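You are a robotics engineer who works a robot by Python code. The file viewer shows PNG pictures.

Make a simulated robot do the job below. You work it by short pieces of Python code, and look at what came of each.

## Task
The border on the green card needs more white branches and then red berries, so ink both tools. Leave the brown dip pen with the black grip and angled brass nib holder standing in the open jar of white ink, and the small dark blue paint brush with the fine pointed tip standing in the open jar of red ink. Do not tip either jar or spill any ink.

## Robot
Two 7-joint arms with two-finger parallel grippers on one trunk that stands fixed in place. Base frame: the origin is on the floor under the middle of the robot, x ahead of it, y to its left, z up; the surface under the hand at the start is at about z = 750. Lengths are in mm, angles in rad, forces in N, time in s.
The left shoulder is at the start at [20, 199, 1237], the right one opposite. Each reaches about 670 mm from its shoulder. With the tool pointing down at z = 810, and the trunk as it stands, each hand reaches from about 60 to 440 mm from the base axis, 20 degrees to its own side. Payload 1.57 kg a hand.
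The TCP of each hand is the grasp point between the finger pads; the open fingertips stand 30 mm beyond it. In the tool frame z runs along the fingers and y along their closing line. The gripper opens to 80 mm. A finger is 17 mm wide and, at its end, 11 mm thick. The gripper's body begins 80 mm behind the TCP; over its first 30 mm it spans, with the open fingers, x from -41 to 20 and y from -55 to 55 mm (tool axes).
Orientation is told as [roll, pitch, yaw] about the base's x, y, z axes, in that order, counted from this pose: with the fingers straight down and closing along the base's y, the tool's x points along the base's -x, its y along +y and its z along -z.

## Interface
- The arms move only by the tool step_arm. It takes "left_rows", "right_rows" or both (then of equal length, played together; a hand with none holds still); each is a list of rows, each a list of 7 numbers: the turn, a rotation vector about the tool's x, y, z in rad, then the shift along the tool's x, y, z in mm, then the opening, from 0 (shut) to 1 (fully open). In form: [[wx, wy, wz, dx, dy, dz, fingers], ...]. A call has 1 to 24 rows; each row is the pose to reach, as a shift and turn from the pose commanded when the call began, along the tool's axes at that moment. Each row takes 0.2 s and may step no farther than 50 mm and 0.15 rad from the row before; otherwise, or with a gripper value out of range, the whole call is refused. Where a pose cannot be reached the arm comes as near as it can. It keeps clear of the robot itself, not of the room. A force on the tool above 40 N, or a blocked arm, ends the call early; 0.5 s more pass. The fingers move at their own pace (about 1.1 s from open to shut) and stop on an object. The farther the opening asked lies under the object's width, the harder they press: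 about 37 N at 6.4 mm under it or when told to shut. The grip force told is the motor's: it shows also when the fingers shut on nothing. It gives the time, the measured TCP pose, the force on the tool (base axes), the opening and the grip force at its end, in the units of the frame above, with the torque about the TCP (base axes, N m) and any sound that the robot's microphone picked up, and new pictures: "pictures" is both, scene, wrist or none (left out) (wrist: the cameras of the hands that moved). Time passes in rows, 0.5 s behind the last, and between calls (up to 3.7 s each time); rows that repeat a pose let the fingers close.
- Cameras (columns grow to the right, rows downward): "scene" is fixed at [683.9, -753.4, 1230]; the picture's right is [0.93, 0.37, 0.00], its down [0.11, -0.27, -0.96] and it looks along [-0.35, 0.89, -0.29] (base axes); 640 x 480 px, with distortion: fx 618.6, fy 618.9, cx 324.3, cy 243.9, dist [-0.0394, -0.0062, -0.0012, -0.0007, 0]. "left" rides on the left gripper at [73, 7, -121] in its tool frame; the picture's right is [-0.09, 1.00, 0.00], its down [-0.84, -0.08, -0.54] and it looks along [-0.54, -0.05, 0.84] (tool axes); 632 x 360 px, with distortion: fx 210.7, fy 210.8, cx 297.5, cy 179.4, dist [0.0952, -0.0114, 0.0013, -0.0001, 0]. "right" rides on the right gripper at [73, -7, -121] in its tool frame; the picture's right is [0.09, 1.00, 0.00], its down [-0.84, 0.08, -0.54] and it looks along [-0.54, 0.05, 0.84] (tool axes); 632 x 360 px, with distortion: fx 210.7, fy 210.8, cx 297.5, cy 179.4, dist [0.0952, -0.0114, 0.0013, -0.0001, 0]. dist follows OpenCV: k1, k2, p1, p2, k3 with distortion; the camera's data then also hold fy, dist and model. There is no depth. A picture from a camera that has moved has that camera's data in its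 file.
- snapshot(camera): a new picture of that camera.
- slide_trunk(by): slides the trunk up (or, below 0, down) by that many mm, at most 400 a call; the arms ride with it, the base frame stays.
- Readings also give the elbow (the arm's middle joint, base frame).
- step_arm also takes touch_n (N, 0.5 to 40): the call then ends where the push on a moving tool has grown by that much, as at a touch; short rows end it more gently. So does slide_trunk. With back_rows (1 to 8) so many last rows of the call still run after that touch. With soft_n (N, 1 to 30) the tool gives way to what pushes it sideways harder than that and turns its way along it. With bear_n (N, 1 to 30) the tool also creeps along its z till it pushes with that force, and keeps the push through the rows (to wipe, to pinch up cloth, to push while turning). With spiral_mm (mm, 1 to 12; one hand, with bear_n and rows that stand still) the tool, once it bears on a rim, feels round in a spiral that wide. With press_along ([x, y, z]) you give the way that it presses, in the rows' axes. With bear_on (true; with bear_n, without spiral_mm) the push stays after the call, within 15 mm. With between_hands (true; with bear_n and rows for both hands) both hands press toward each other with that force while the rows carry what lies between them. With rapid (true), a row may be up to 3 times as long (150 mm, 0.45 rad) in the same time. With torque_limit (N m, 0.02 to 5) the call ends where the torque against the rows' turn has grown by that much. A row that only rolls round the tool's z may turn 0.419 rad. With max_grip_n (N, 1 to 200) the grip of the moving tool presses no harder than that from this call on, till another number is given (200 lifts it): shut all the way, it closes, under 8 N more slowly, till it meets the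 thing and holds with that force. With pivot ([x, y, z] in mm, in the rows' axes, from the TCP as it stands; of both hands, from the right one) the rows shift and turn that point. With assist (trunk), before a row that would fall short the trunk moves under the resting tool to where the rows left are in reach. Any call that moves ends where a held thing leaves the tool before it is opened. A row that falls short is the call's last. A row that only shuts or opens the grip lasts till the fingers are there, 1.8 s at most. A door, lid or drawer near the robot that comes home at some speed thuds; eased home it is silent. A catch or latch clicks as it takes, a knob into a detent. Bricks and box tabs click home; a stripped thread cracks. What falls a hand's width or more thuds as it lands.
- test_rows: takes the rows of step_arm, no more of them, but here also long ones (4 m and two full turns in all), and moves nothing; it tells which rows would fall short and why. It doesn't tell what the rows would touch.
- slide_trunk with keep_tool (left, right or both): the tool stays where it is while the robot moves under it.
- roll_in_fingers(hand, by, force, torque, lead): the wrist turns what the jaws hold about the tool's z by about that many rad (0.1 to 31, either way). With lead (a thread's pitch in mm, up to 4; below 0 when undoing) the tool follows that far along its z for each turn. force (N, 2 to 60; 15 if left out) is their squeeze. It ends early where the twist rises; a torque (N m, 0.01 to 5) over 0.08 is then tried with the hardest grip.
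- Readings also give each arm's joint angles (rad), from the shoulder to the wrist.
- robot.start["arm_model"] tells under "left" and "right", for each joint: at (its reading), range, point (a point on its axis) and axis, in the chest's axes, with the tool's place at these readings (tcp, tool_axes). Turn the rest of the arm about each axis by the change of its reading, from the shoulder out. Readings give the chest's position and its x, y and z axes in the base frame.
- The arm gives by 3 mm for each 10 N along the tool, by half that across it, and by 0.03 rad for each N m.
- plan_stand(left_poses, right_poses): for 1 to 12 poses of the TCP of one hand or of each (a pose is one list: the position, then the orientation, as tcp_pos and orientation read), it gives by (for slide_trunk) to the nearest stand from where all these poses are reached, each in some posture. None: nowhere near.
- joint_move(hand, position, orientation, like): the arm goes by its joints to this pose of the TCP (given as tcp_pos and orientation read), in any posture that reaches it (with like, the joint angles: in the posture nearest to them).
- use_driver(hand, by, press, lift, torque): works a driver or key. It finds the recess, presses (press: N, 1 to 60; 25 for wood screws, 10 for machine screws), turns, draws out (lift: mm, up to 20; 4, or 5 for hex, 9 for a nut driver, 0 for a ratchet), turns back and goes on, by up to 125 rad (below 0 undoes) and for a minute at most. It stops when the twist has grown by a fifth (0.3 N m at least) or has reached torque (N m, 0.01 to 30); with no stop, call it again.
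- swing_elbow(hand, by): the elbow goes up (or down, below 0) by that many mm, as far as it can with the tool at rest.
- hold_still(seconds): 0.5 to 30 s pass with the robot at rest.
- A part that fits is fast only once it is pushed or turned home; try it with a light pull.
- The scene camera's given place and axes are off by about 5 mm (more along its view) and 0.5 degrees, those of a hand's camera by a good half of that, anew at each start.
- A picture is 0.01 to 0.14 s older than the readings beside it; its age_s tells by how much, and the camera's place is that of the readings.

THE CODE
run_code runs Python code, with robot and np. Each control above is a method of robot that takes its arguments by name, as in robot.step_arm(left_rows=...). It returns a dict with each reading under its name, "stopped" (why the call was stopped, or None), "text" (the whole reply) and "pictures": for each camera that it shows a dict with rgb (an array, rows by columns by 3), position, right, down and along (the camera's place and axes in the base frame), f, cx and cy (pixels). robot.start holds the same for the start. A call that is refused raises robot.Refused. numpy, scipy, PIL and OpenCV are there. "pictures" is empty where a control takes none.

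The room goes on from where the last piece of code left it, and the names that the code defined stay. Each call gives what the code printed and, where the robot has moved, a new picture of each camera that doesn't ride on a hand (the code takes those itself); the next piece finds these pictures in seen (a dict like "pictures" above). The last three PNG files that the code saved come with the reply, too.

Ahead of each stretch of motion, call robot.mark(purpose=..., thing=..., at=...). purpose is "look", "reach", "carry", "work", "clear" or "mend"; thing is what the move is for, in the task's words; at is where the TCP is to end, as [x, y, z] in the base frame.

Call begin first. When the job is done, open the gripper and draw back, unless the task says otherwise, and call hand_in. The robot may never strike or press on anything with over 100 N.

Request:
begin()

```text
The code runs in /workdir/runs/start0.
t: 0.0
left_tcp_pos: [329.6, 356.4, 1040.8]
left_orientation: [-0.001, -0.001, 0.0]
left_ft_force: [1.3, 0.6, -0.2]
left_torque: [0.03, -0.02, -0.01]
left_finger_gap: 80.1
left_gripper_force: 0.2
left_joint angles: [0.813, 1.058, -0.457, 1.672, 1.237, -2.004, 0.34]
left_elbow: [130.0, 402.9, 1165.5]
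right_tcp_pos: [349.0, 2.0, 1107.4]
right_orientation: [0.001, 0.0, 0.0]
right_ft_force: [1.1, 0.6, 0.2]
right_torque: [-0.01, -0.02, -0.02]
right_finger_gap: 80.1
right_gripper_force: 0.1
right_joint angles: [1.625, 0.075, -1.3, 1.333, -1.581, 1.85, -1.878]
right_elbow: [262.7, -193.1, 1254.8]
trunk travel left (down, up): [-612.0, 628.0]
chest position: [0.7, -0.3, 1236.2]
chest axes: [[1.0, 0.0, 0.0], [0.0, 1.0, 0.0], [0.0, 0.0, 1.0]]
at 0 s; pictures: scene
```

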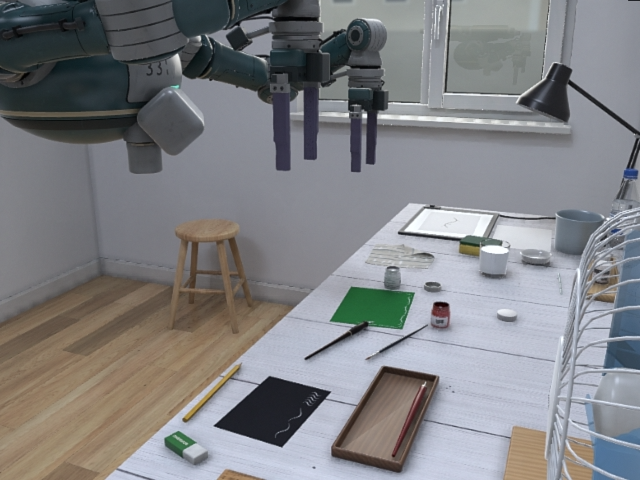

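```python
from PIL import Image
import cv2, os
print(robot.start.keys())
P={}
for c in ['scene','left','right']:
    r=robot.snapshot(camera=c)
    P[c]=r['pictures'][c]
    print(c,{k:v for k,v in P[c].items() if k!='rgb'})
def sv(rgb,name,box=None,s=2):
    im=Image.fromarray(np.asarray(rgb).astype(np.uint8))
    if box: im=im.crop(box)
    im=im.resize((int(im.width*s),int(im.height*s)),Image.BICUBIC); im.save(name)
sv(P['scene']['rgb'],'a.png',(280,220,580,400),4)
sv(P['left']['rgb'],'b.png')
sv(P['right']['rgb'],'c.png')
print(robot.start['arm_model'])
```

```text
dict_keys(['stopped', 'text', 't', 'left_tcp_pos', 'left_orientation', 'left_ft_force', 'left_torque', 'left_finger_gap', 'left_gripper_force', 'left_joint angles', 'left_elbow', 'right_tcp_pos', 'right_orientation', 'right_ft_force', 'right_torque', 'right_finger_gap', 'right_gripper_force', 'right_joint angles', 'right_elbow', 'trunk travel left (down, up)', 'chest position', 'chest axes', 'pictures', 'arm_model'])
scene {'position': array([ 683.9, -753.4, 1230. ]), 'right': array([0.9308, 0.3654, 0.    ]), 'down': array([ 0.1071, -0.2729, -0.956 ]), 'along': array([-0.3494,  0.8899, -0.2932]), 'f': 618.6, 'cx': 324.3, 'cy': 243.9, 'fy': 618.9, 'dist': array([-0.0394, -0.0062, -0.0012, -0.0007,  0.    ]), 'model': 'radial', 'age_s': 0.097}
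left {'position': array([ 255.4,  364.2, 1163.6]), 'right': array([9.120e-02, 9.958e-01, 1.000e-04]), 'down': array([ 0.837 , -0.0767,  0.5417]), 'along': array([ 0.5395, -0.0495, -0.8406]), 'f': 210.7, 'cx': 297.5, 'cy': 179.4, 'fy': 210.8, 'dist': array([ 0.0952, -0.0114,  0.0013, -0.0001,  0.    ]), 'model': 'radial', 'age_s': 0.101}
right {'position': array([ 276.5,   -5.2, 1230. ]), 'right': array([-0.0921,  0.9958, -0.001 ]), 'down': array([0.8371, 0.0779, 0.5414]), 'along': array([ 0.5391,  0.0491, -0.8408]), 'f': 210.7, 'cx': 297.5, 'cy': 179.4, 'fy': 210.8, 'dist': array([ 0.0952, -0.0114,  0.0013, -0.0001,  0.    ]), 'model': 'radial', 'age_s': 0.098}
{'left': {'at': [0.81263, 1.05784, -0.45763, 1.67203, 1.23796, -2.00294, 0.34104], 'range': [[-1.15192, 2.96706], [-0.40143, 2.56563], [-2.56563, 2.56563], [0.03491, 2.51327], [-2.86234, 2.86234], [-2.00713, 2.00713], [-3.00197, 3.00197]], 'point': [[20.0, 137.8, 0.0], [20.0, 198.9, 0.0], [45.6, 261.5, -24.2], [128.7, 401.7, -70.6], [200.9, 402.3, -48.8], [329.3, 356.7, 14.1], [329.3, 356.7, -40.9]], 'axis': [[0.0, -1.0, 0.0], [0.6876, 0.0, 0.7261], [-0.3564, -0.8713, 0.3375], [0.2638, -0.4403, -0.8582], [-0.8557, 0.3038, -0.4189], [-0.3345, -0.9424, 0.0], [0.0, 0.0, 1.0]], 'slides': [False, False, False, False, False, False, False], 'tcp': [329.3, 356.7, -195.9], 'tool_axes': [[-1.0, 0.0001, 0.0], [0.0001, 1.0, 0.0], [0.0, 0.0, -1.0]]}, 'right': {'at': [1.62577, 0.0754, -1.29992, 1.33273, -1.58197, 1.85075, -1.87815], 'range': [[-1.15192, 2.96706], [-0.40143, 2.56563], [-2.56563, 2.56563], [0.03491, 2.51327], [-2.86234, 2.86234], [-2.00713, 2.00713], [-3.00197, 3.00197]], 'point': [[20.0, -137.8, 0.0], [20.0, -198.9, 0.0], [91.4, -204.3, 3.9], [259.7, -191.8, 20.2], [305.2, -134.9, 39.5], [348.9, 2.6, 81.0], [348.9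, 2.6, 26.0]], 'axis': [[0.0, -1.0, 0.0], [0.0549, 0.0, -0.9985], [0.9957, -0.0753, 0.0548], [-0.073, -0.2668, 0.961], [0.2909, 0.916, 0.2764], [-0.9531, 0.3027, 0.0], [0.0, 0.0001, -1.0]], 'slides': [False, False, False, False, False, False, False], 'tcp': [348.9, 2.6, -129.0], 'tool_axes': [[-1.0, 0.0002, 0.0], [0.0002, 1.0, 0.0001], [0.0, 0.0001, -1.0]]}}
at 0 s; pictures: a.png, b.png, c.png
```

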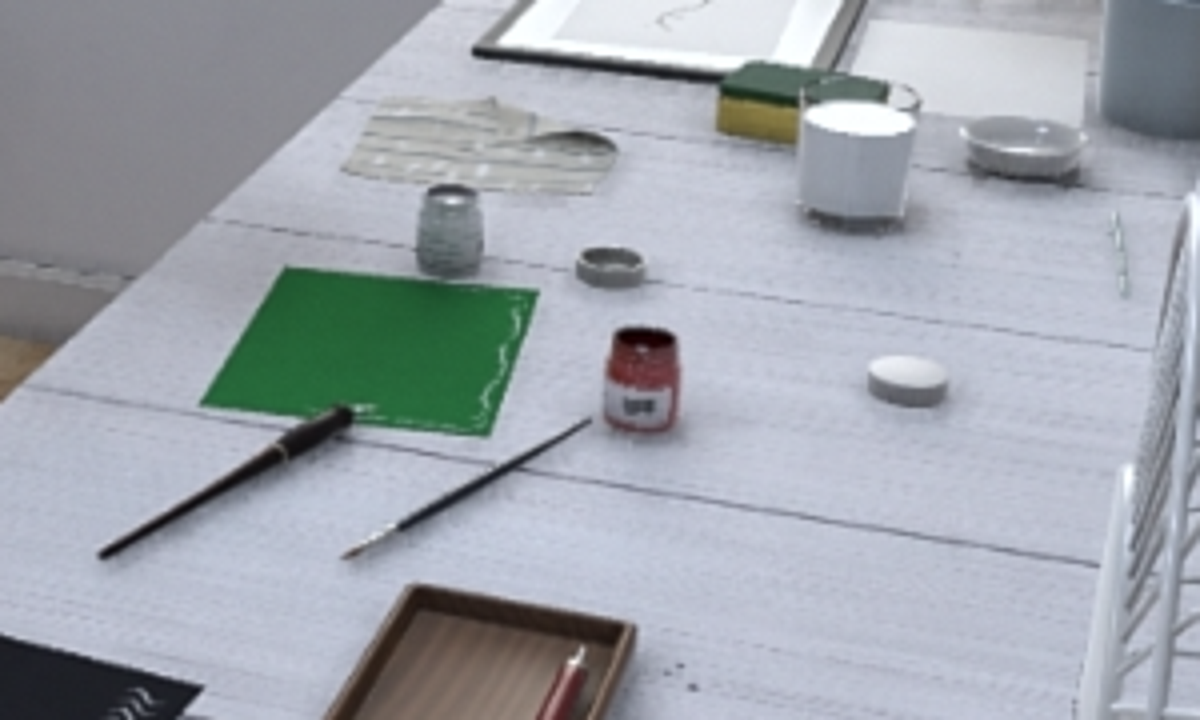

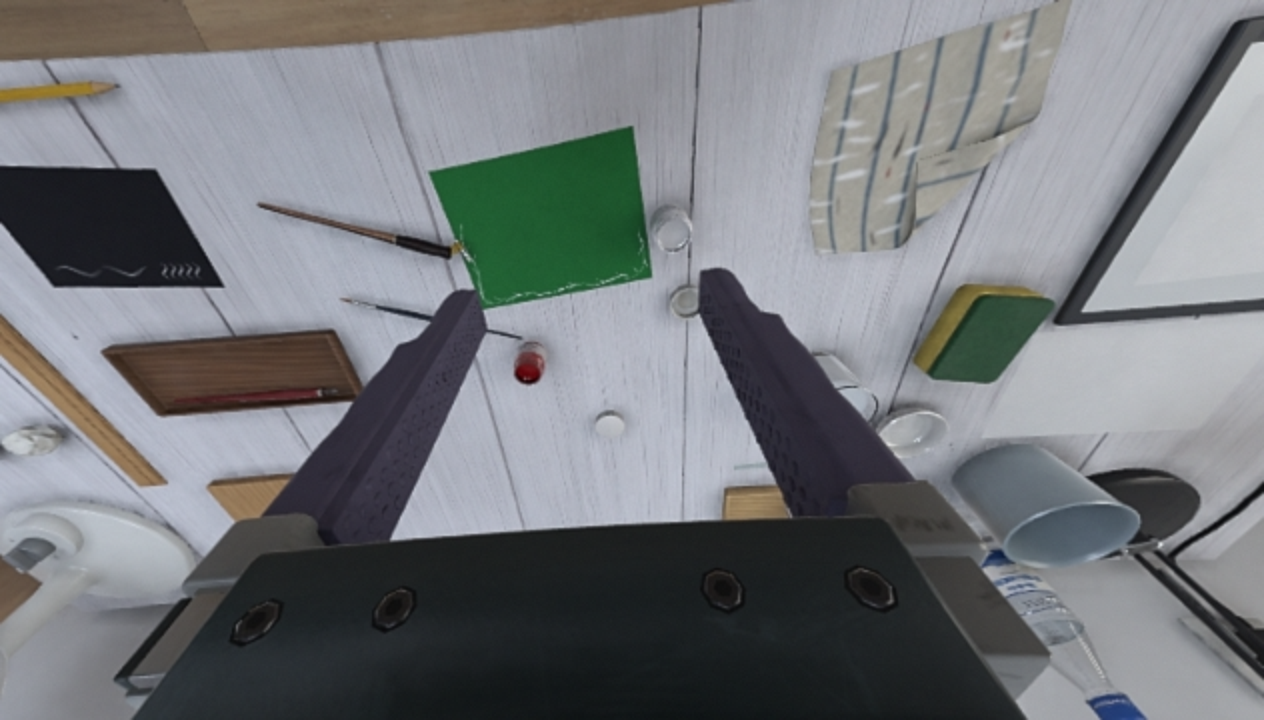

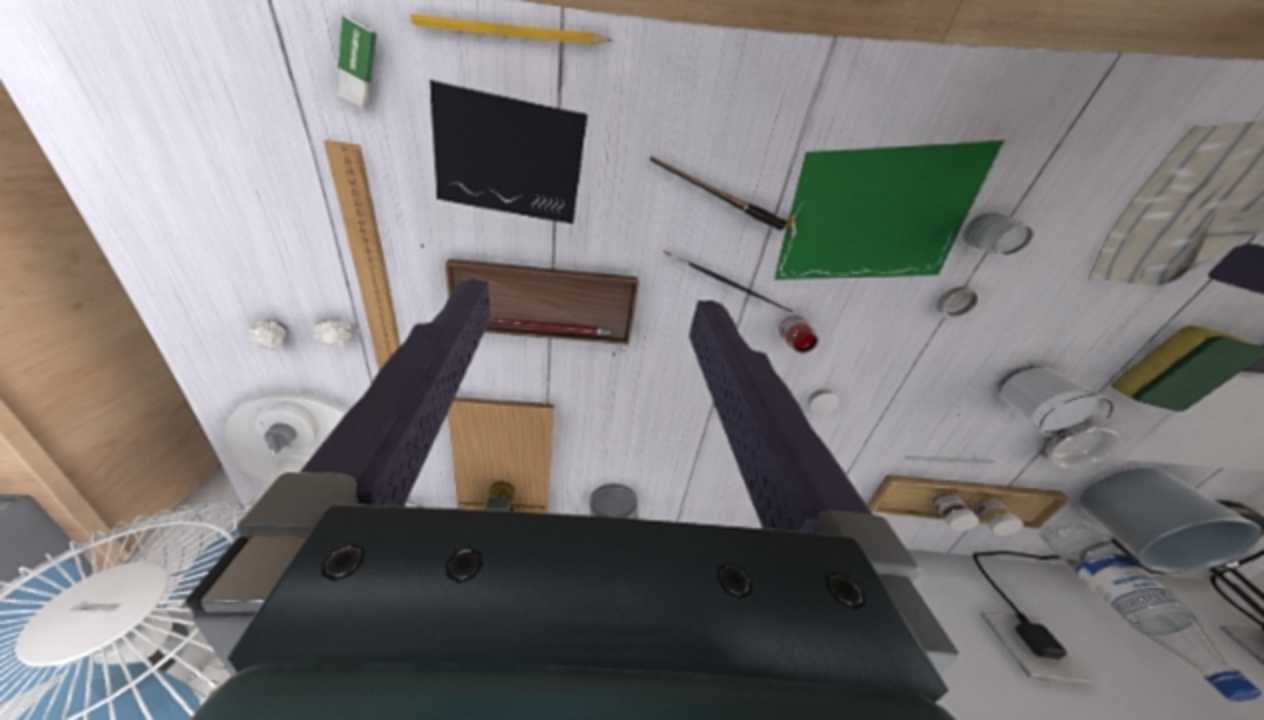

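```python
from scipy.spatial.transform import Rotation as Rot
def Kof(p): return np.array([[p['f'],0,p['cx']],[0,p.get('fy',p['f']),p['cy']],[0,0,1.]])
def ray(p,u,v):
    n=cv2.undistortPointsIter(np.array([[[u,v]]],float),Kof(p),np.array(p['dist'],float),None,None,(3,100,1e-9))[0,0]
    d=n[0]*p['right']+n[1]*p['down']+p['along']
    return np.array(p['position'],float),d/np.linalg.norm(d)
def onz(p,u,v,z):
    o,d=ray(p,u,v); return o+d*(z-o[2])/d[2]
def proj(p,X):
    X=np.atleast_2d(np.array(X,float))-p['position']
    c=np.stack([X@p['right'],X@p['down'],X@p['along']],1)
    return cv2.projectPoints(c,np.zeros(3),np.zeros(3),Kof(p),np.array(p['dist'],float))[0][:,0]
def tri(obs):
    A=np.zeros((3,3));b=np.zeros(3)
    for p,u,v in obs:
        o,d=ray(p,u,v);M=np.eye(3)-np.outer(d,d);A+=M;b+=M@o
    X=np.linalg.solve(A,b)
    return X,[np.round(proj(p,X)[0]-[u,v],1) for p,u,v in obs]
np.set_printoptions(precision=2,suppress=True)
sv(P['left']['rgb'],'a.png',(120,80,290,200),8)
sv(P['right']['rgb'],'b.png',(315,65,425,185),10)
sv(P['left']['rgb'],'c.png',(300,85,380,165),12)
```

```text
at 0 s; pictures: a.png, b.png, c.png
```

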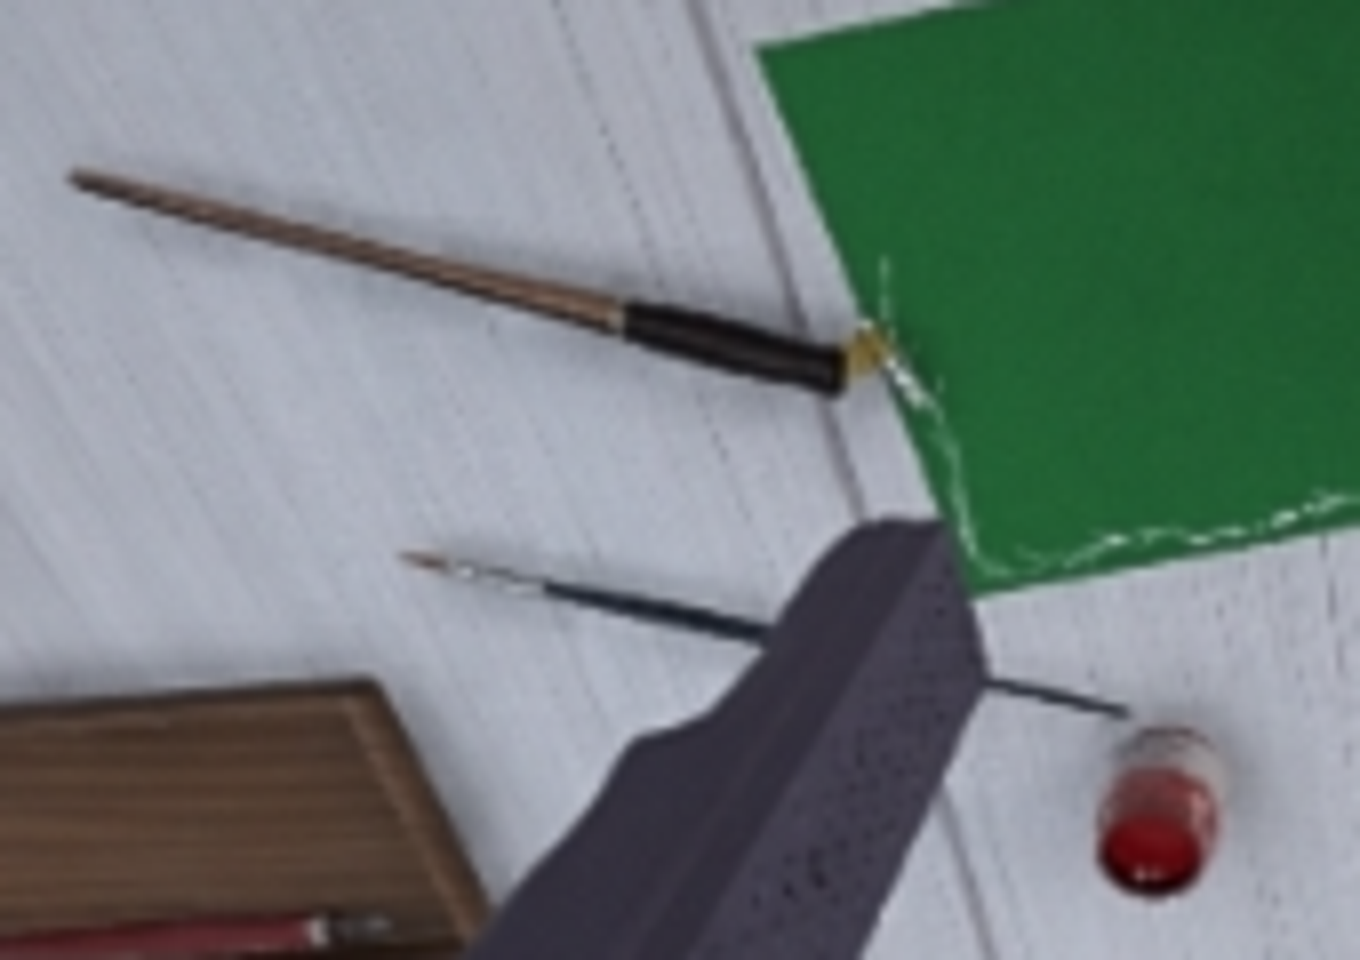

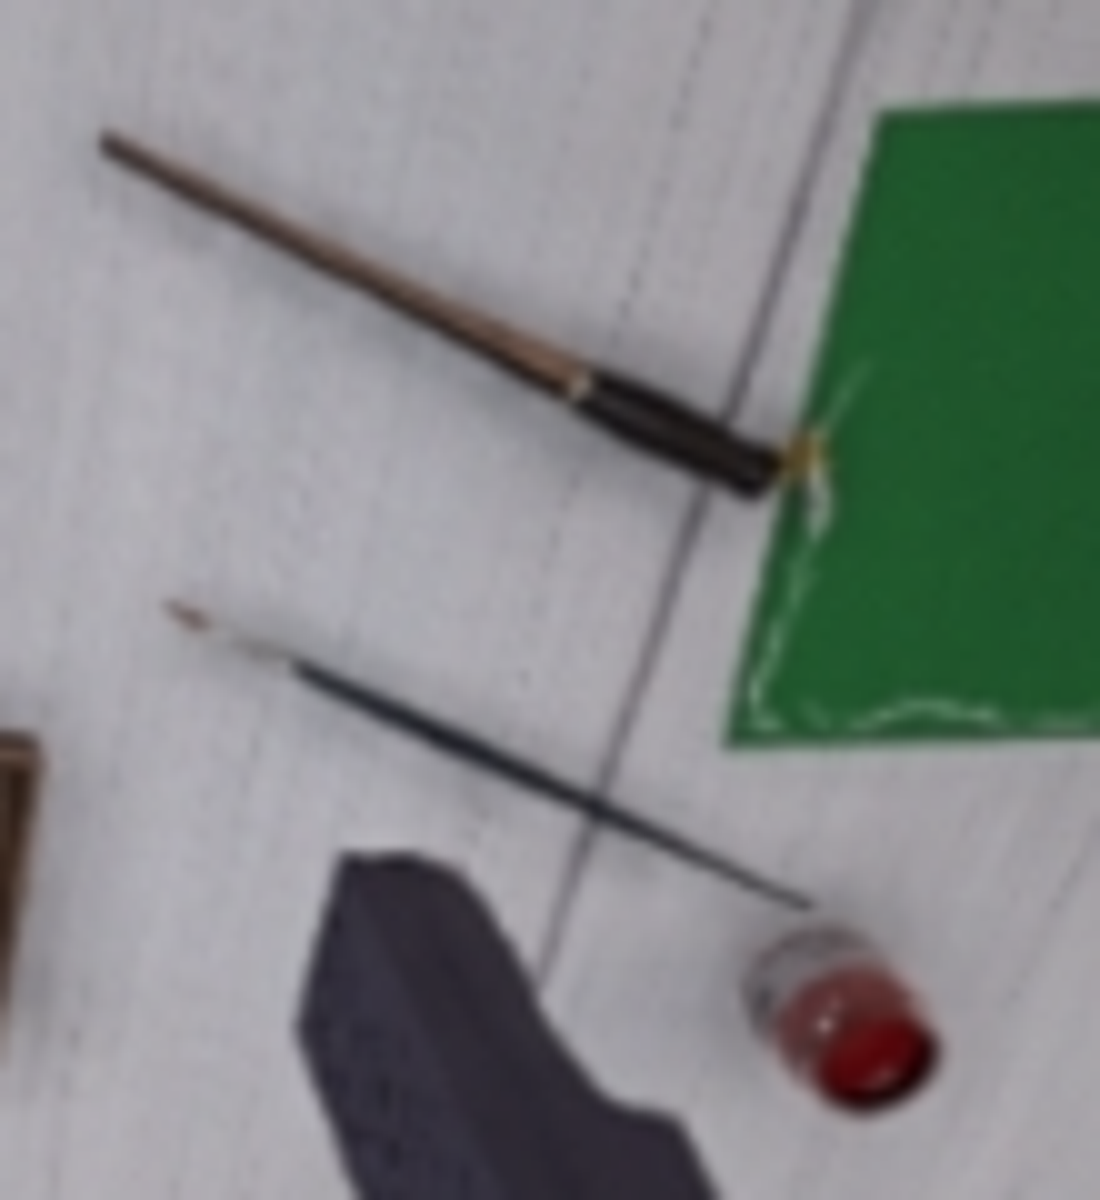

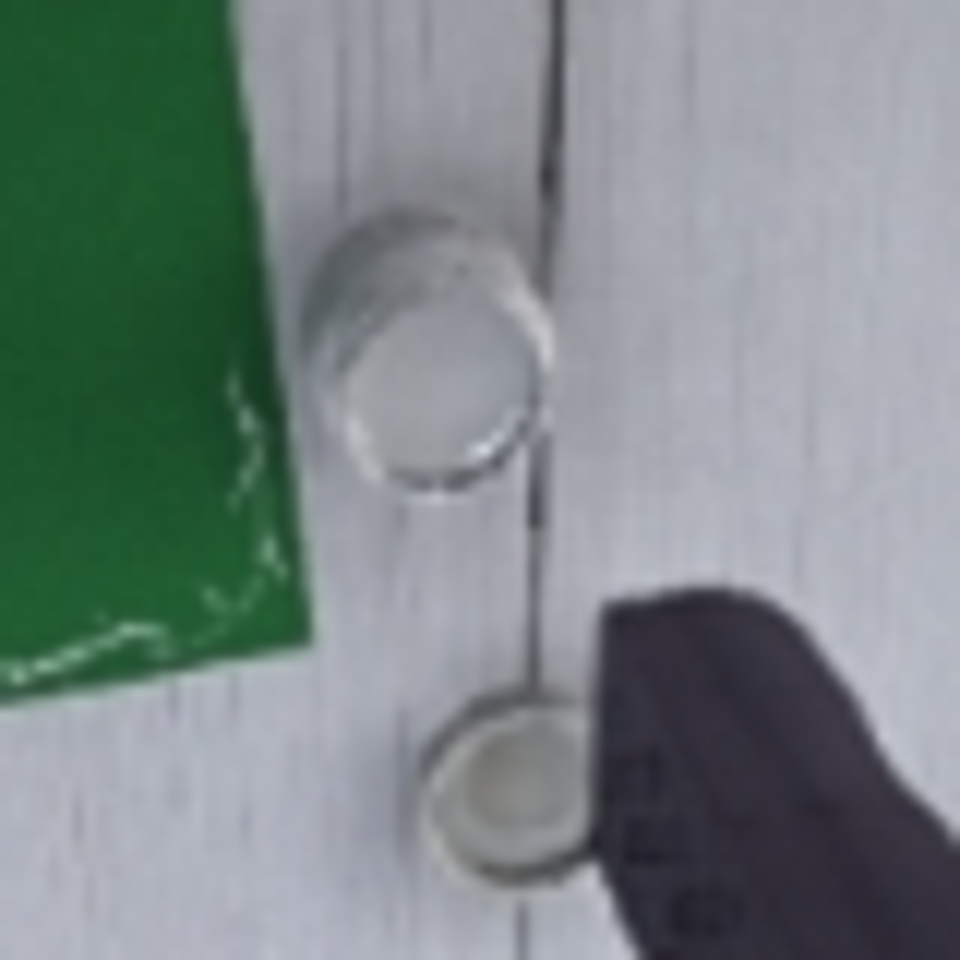

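```python
def cp(x0,y0,s): return lambda X,Y:(x0+X/s-0.5,y0+Y/s-0.5)
S=cp(280,220,4);L=cp(120,80,8);R_=cp(315,65,10);L2=cp(300,85,12);F=cp(0,0,2)
ps,pl,pr=P['scene'],P['left'],P['right']
pts={
'pen_tail':[(ps,*S(99,556)),(pl,*L(68,177)),(pr,*R_(100,140))],
'pen_ring':[(ps,*S(281,452)),(pl,*L(620,317)),(pr,*R_(578,386))],
'pen_gripend':[(ps,*S(349,414)),(pl,*L(845,373)),(pr,*R_(770,479))],
'brush_tip':[(ps,*S(341,559)),(pl,*L(400,556)),(pr,*R_(165,603))],
'brush_fer':[(ps,*S(397,527)),(pl,*L(545,590)),(pr,*R_(293,666))],
'brush_tail':[(ps,*S(592,420)),(pl,*L(1130,714)),(pr,*R_(812,907))],
'red_mouth':[(ps,*S(645,337)),(pl,*L(1150,856)),(pr,*R_(877,1064))],
'white_mouth':[(ps,*S(452,192)),(pl,*L2(442,396)),(pr,*F(1015,238))],
'card1':[(ps,*S(200,405)),(pl,*L(753,47)),(pr,*R_(880,114))],
'card2':[(ps,*S(490,436)),(pl,*L(972,600)),(pr,*R_(724,749))],
'card3':[(ps,*S(540,290)),(pl,*L2(313,643)),(pr,*F(939,274))],
'card4':[(ps,*S(286,266)),(pl,*F(633,126)),(pr,*F(1003,140))],
}
T={}
for k,o in pts.items():
    X,e=tri(o);T[k]=X;print(k,X,e,'| lr',tri(o[1:])[0])
sv(ps['rgb'],'a.png',(370,255,460,335),12)
sv(pr['rgb'],'b.png',(465,90,535,165),12)
sv(ps['rgb'],'c.png',(335,305,395,345),16)
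```

```text
pen_tail [329.69  57.85 764.63] [array([-0.9,  2.1]), array([-1.1,  3.4]), array([ 2.7, -2.1])] | lr [330.71  54.31 753.89]
pen_ring [367.1  164.69 768.42] [array([-1.9,  2.5]), array([-0.8,  3.8]), array([ 3.3, -1.5])] | lr [368.28 162.54 756.52]
pen_gripend [383.15 211.28 768.38] [array([-1.7,  2.9]), array([-1.3,  3.3]), array([ 3.8, -1.1])] | lr [385.39 210.06 754.18]
brush_tip [420.54  87.96 765.37] [array([-1.1,  2.4]), array([-1.4,  2.5]), array([ 2.4, -1. ])] | lr [423.51  84.75 753.91]
brush_fer [432.82 119.74 766.  ] [array([-1.8,  2.7]), array([-1.2,  2.7]), array([ 2.6, -0.6])] | lr [435.59 116.82 754.08]
brush_tail [483.65 258.77 761.72] [array([-1.,  3.]), array([-1.4,  2.2]), array([ 3.2, -0.5])] | lr [489.42 259.13 746.76]
red_mouth [504.16 265.71 801.59] [array([-0.9,  3.4]), array([-1.7,  2.3]), array([ 3.6, -0.2])] | lr [511.13 266.34 786.69]
white_mouth [373.3  416.14 803.32] [array([-1.2,  3.3]), array([-2.4,  3.2]), array([ 7.5, -0.7])] | lr [377.68 423.65 781.86]
card1 [314.03 210.27 762.45] [array([-0.9,  2.6]), array([-1.3,  4. ]), array([ 4.6, -2.5])] | lr [315.01 209.31 748.22]
card2 [445.44 224.39 762.57] [array([-1.1,  2.9]), array([-1.5,  2.4]), array([ 3.2, -0.6])] | lr [449.91 223.79 748.19]
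card3 [425.35 401.65 762.42] [array([-1. ,  3.1]), array([-2. ,  2.7]), array([ 5.6, -0.7])] | lr [431.73 408.18 740.99]
card4 [294.42 386.97 762.85] [array([-0.7,  2.9]), array([-2.7,  4.3]), array([ 8.3, -2.7])] | lr [295.5  393.28 740.38]
at 0 s; pictures: a.png, b.png, c.png
```

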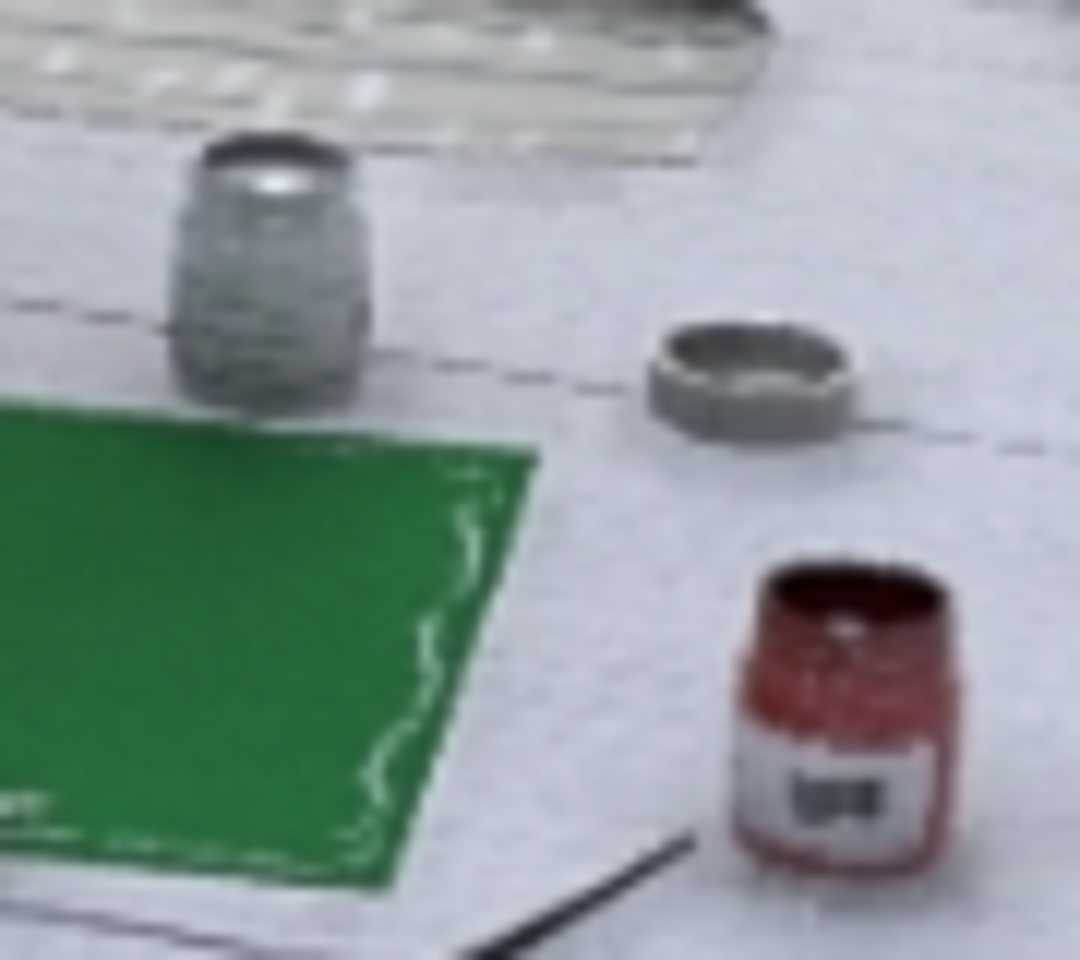

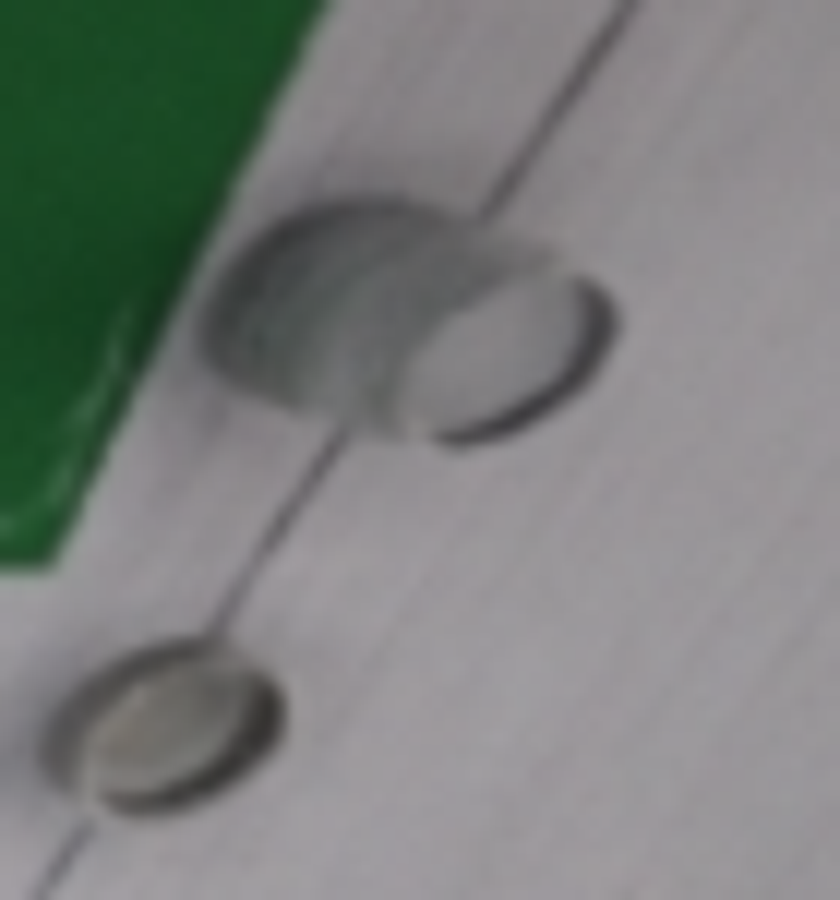

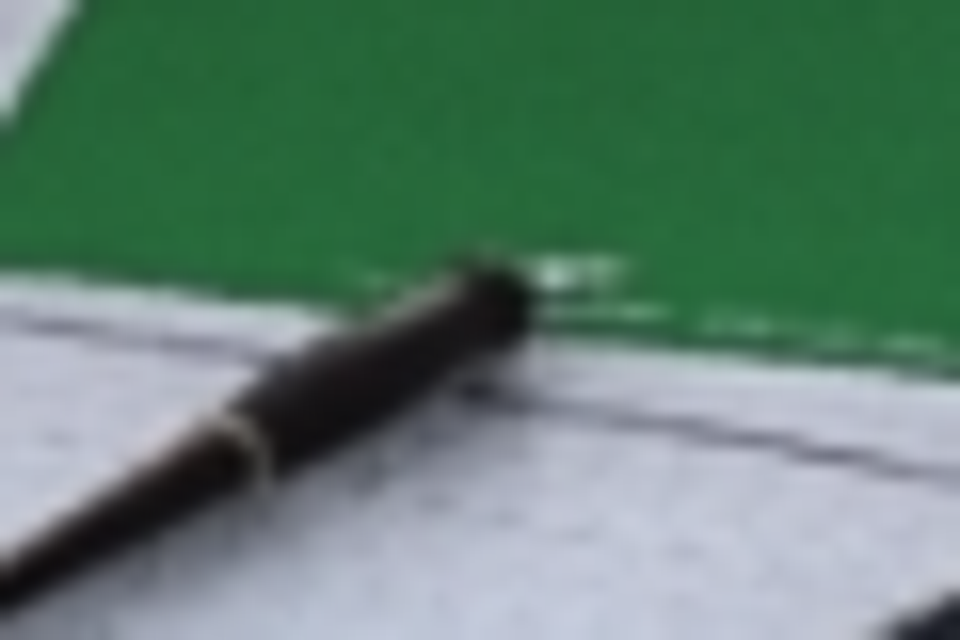

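```python
from scipy.optimize import least_squares
sv(ps['rgb'],'a.png',(150,340,450,480),4)
sv(pr['rgb'],'b.png',(150,0,330,180),6)
sv(ps['rgb'],'c.png',(255,60,405,185),8)
```

```text
at 0 s; pictures: a.png, b.png, c.png
```

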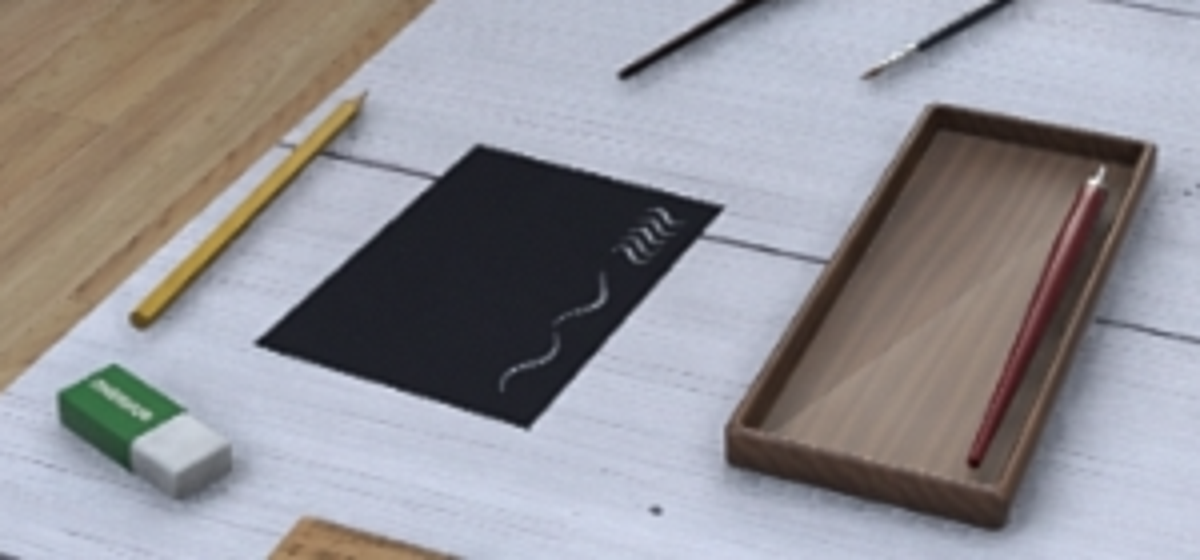

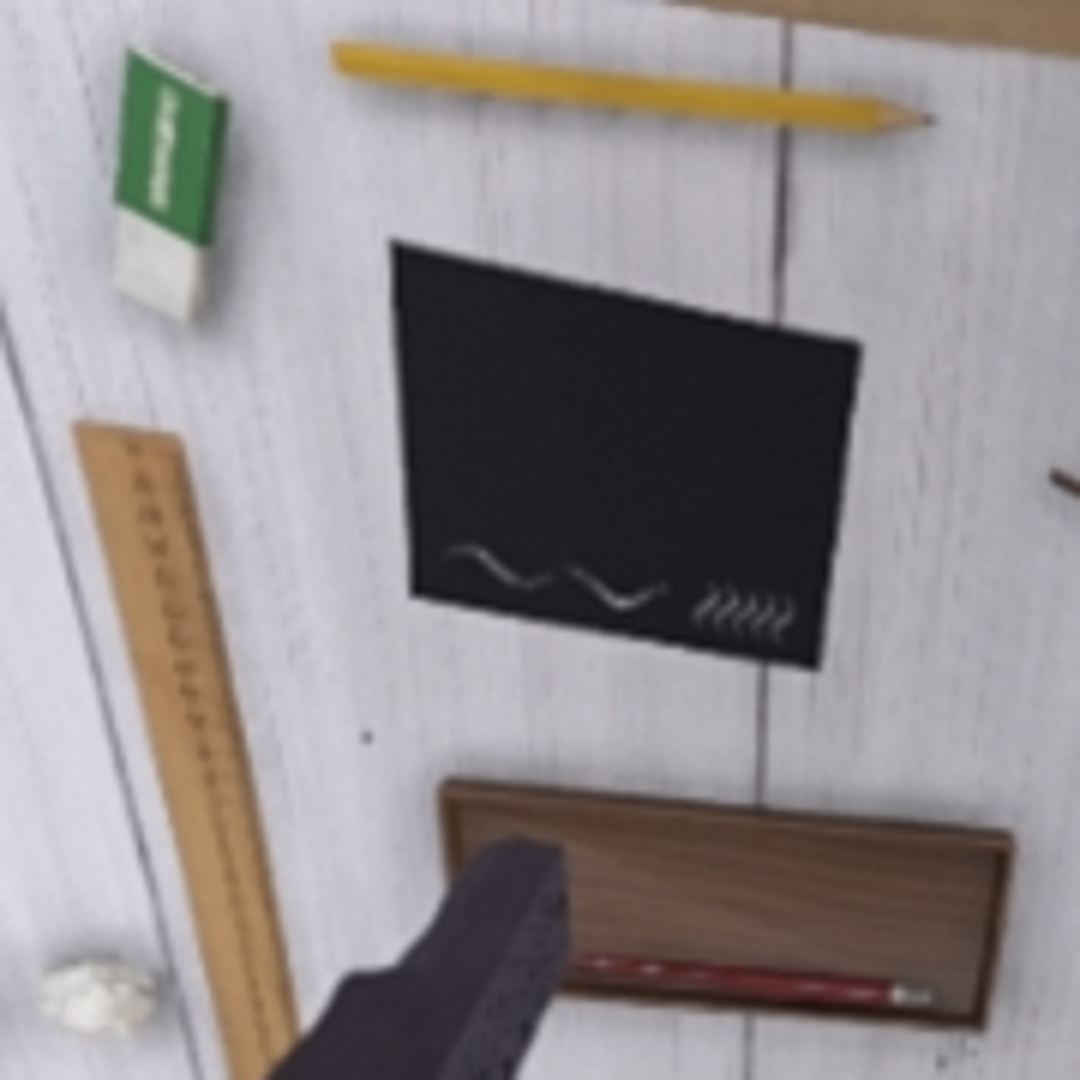

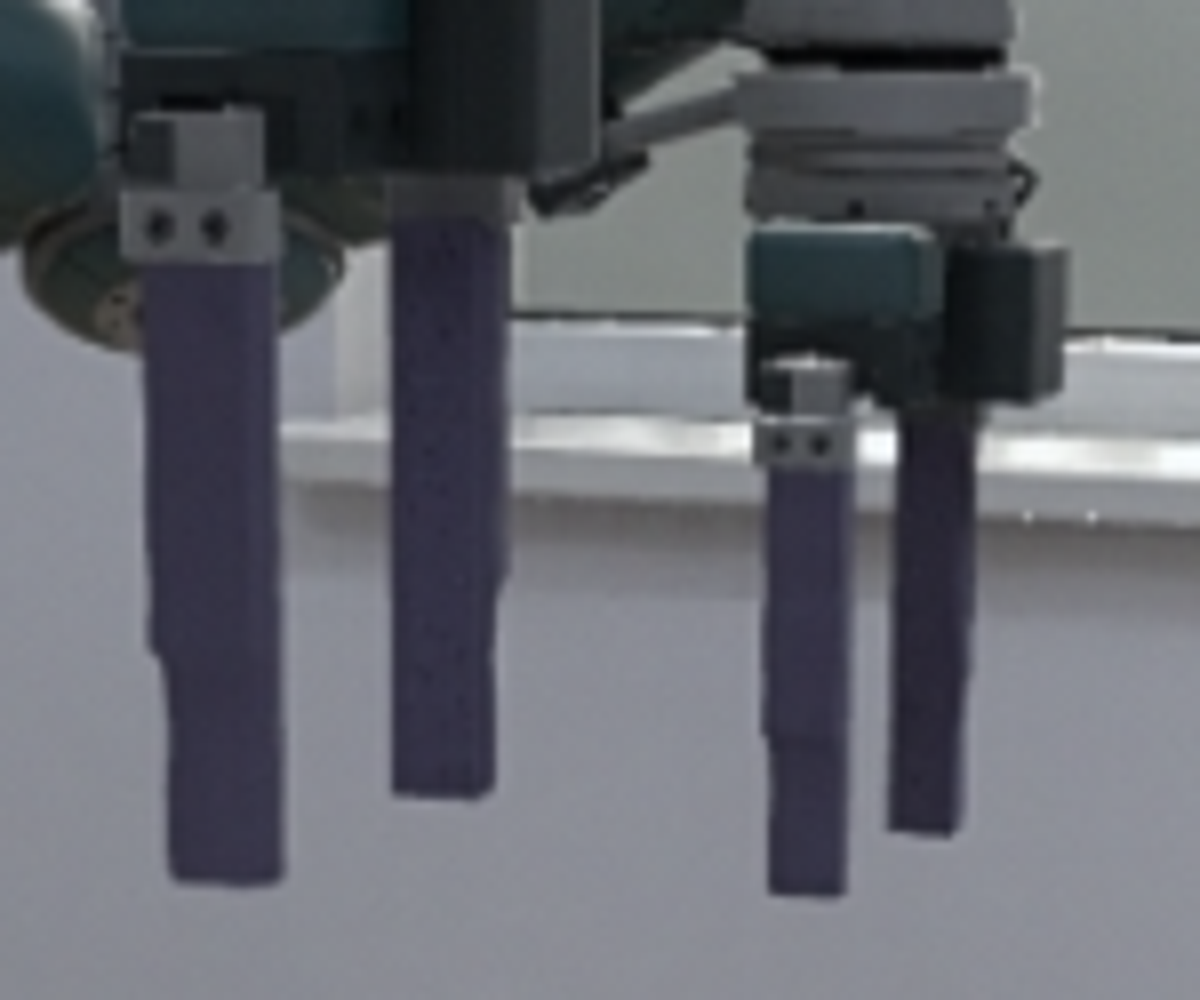

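```python
sv(pl['rgb'],'a.png',(0,20,200,220),6)
sv(pl['rgb'],'b.png',(380,0,632,220),5)
sv(ps['rgb'],'c.png',(350,195,570,335),6)
```

```text
at 0 s; pictures: a.png, b.png, c.png
```

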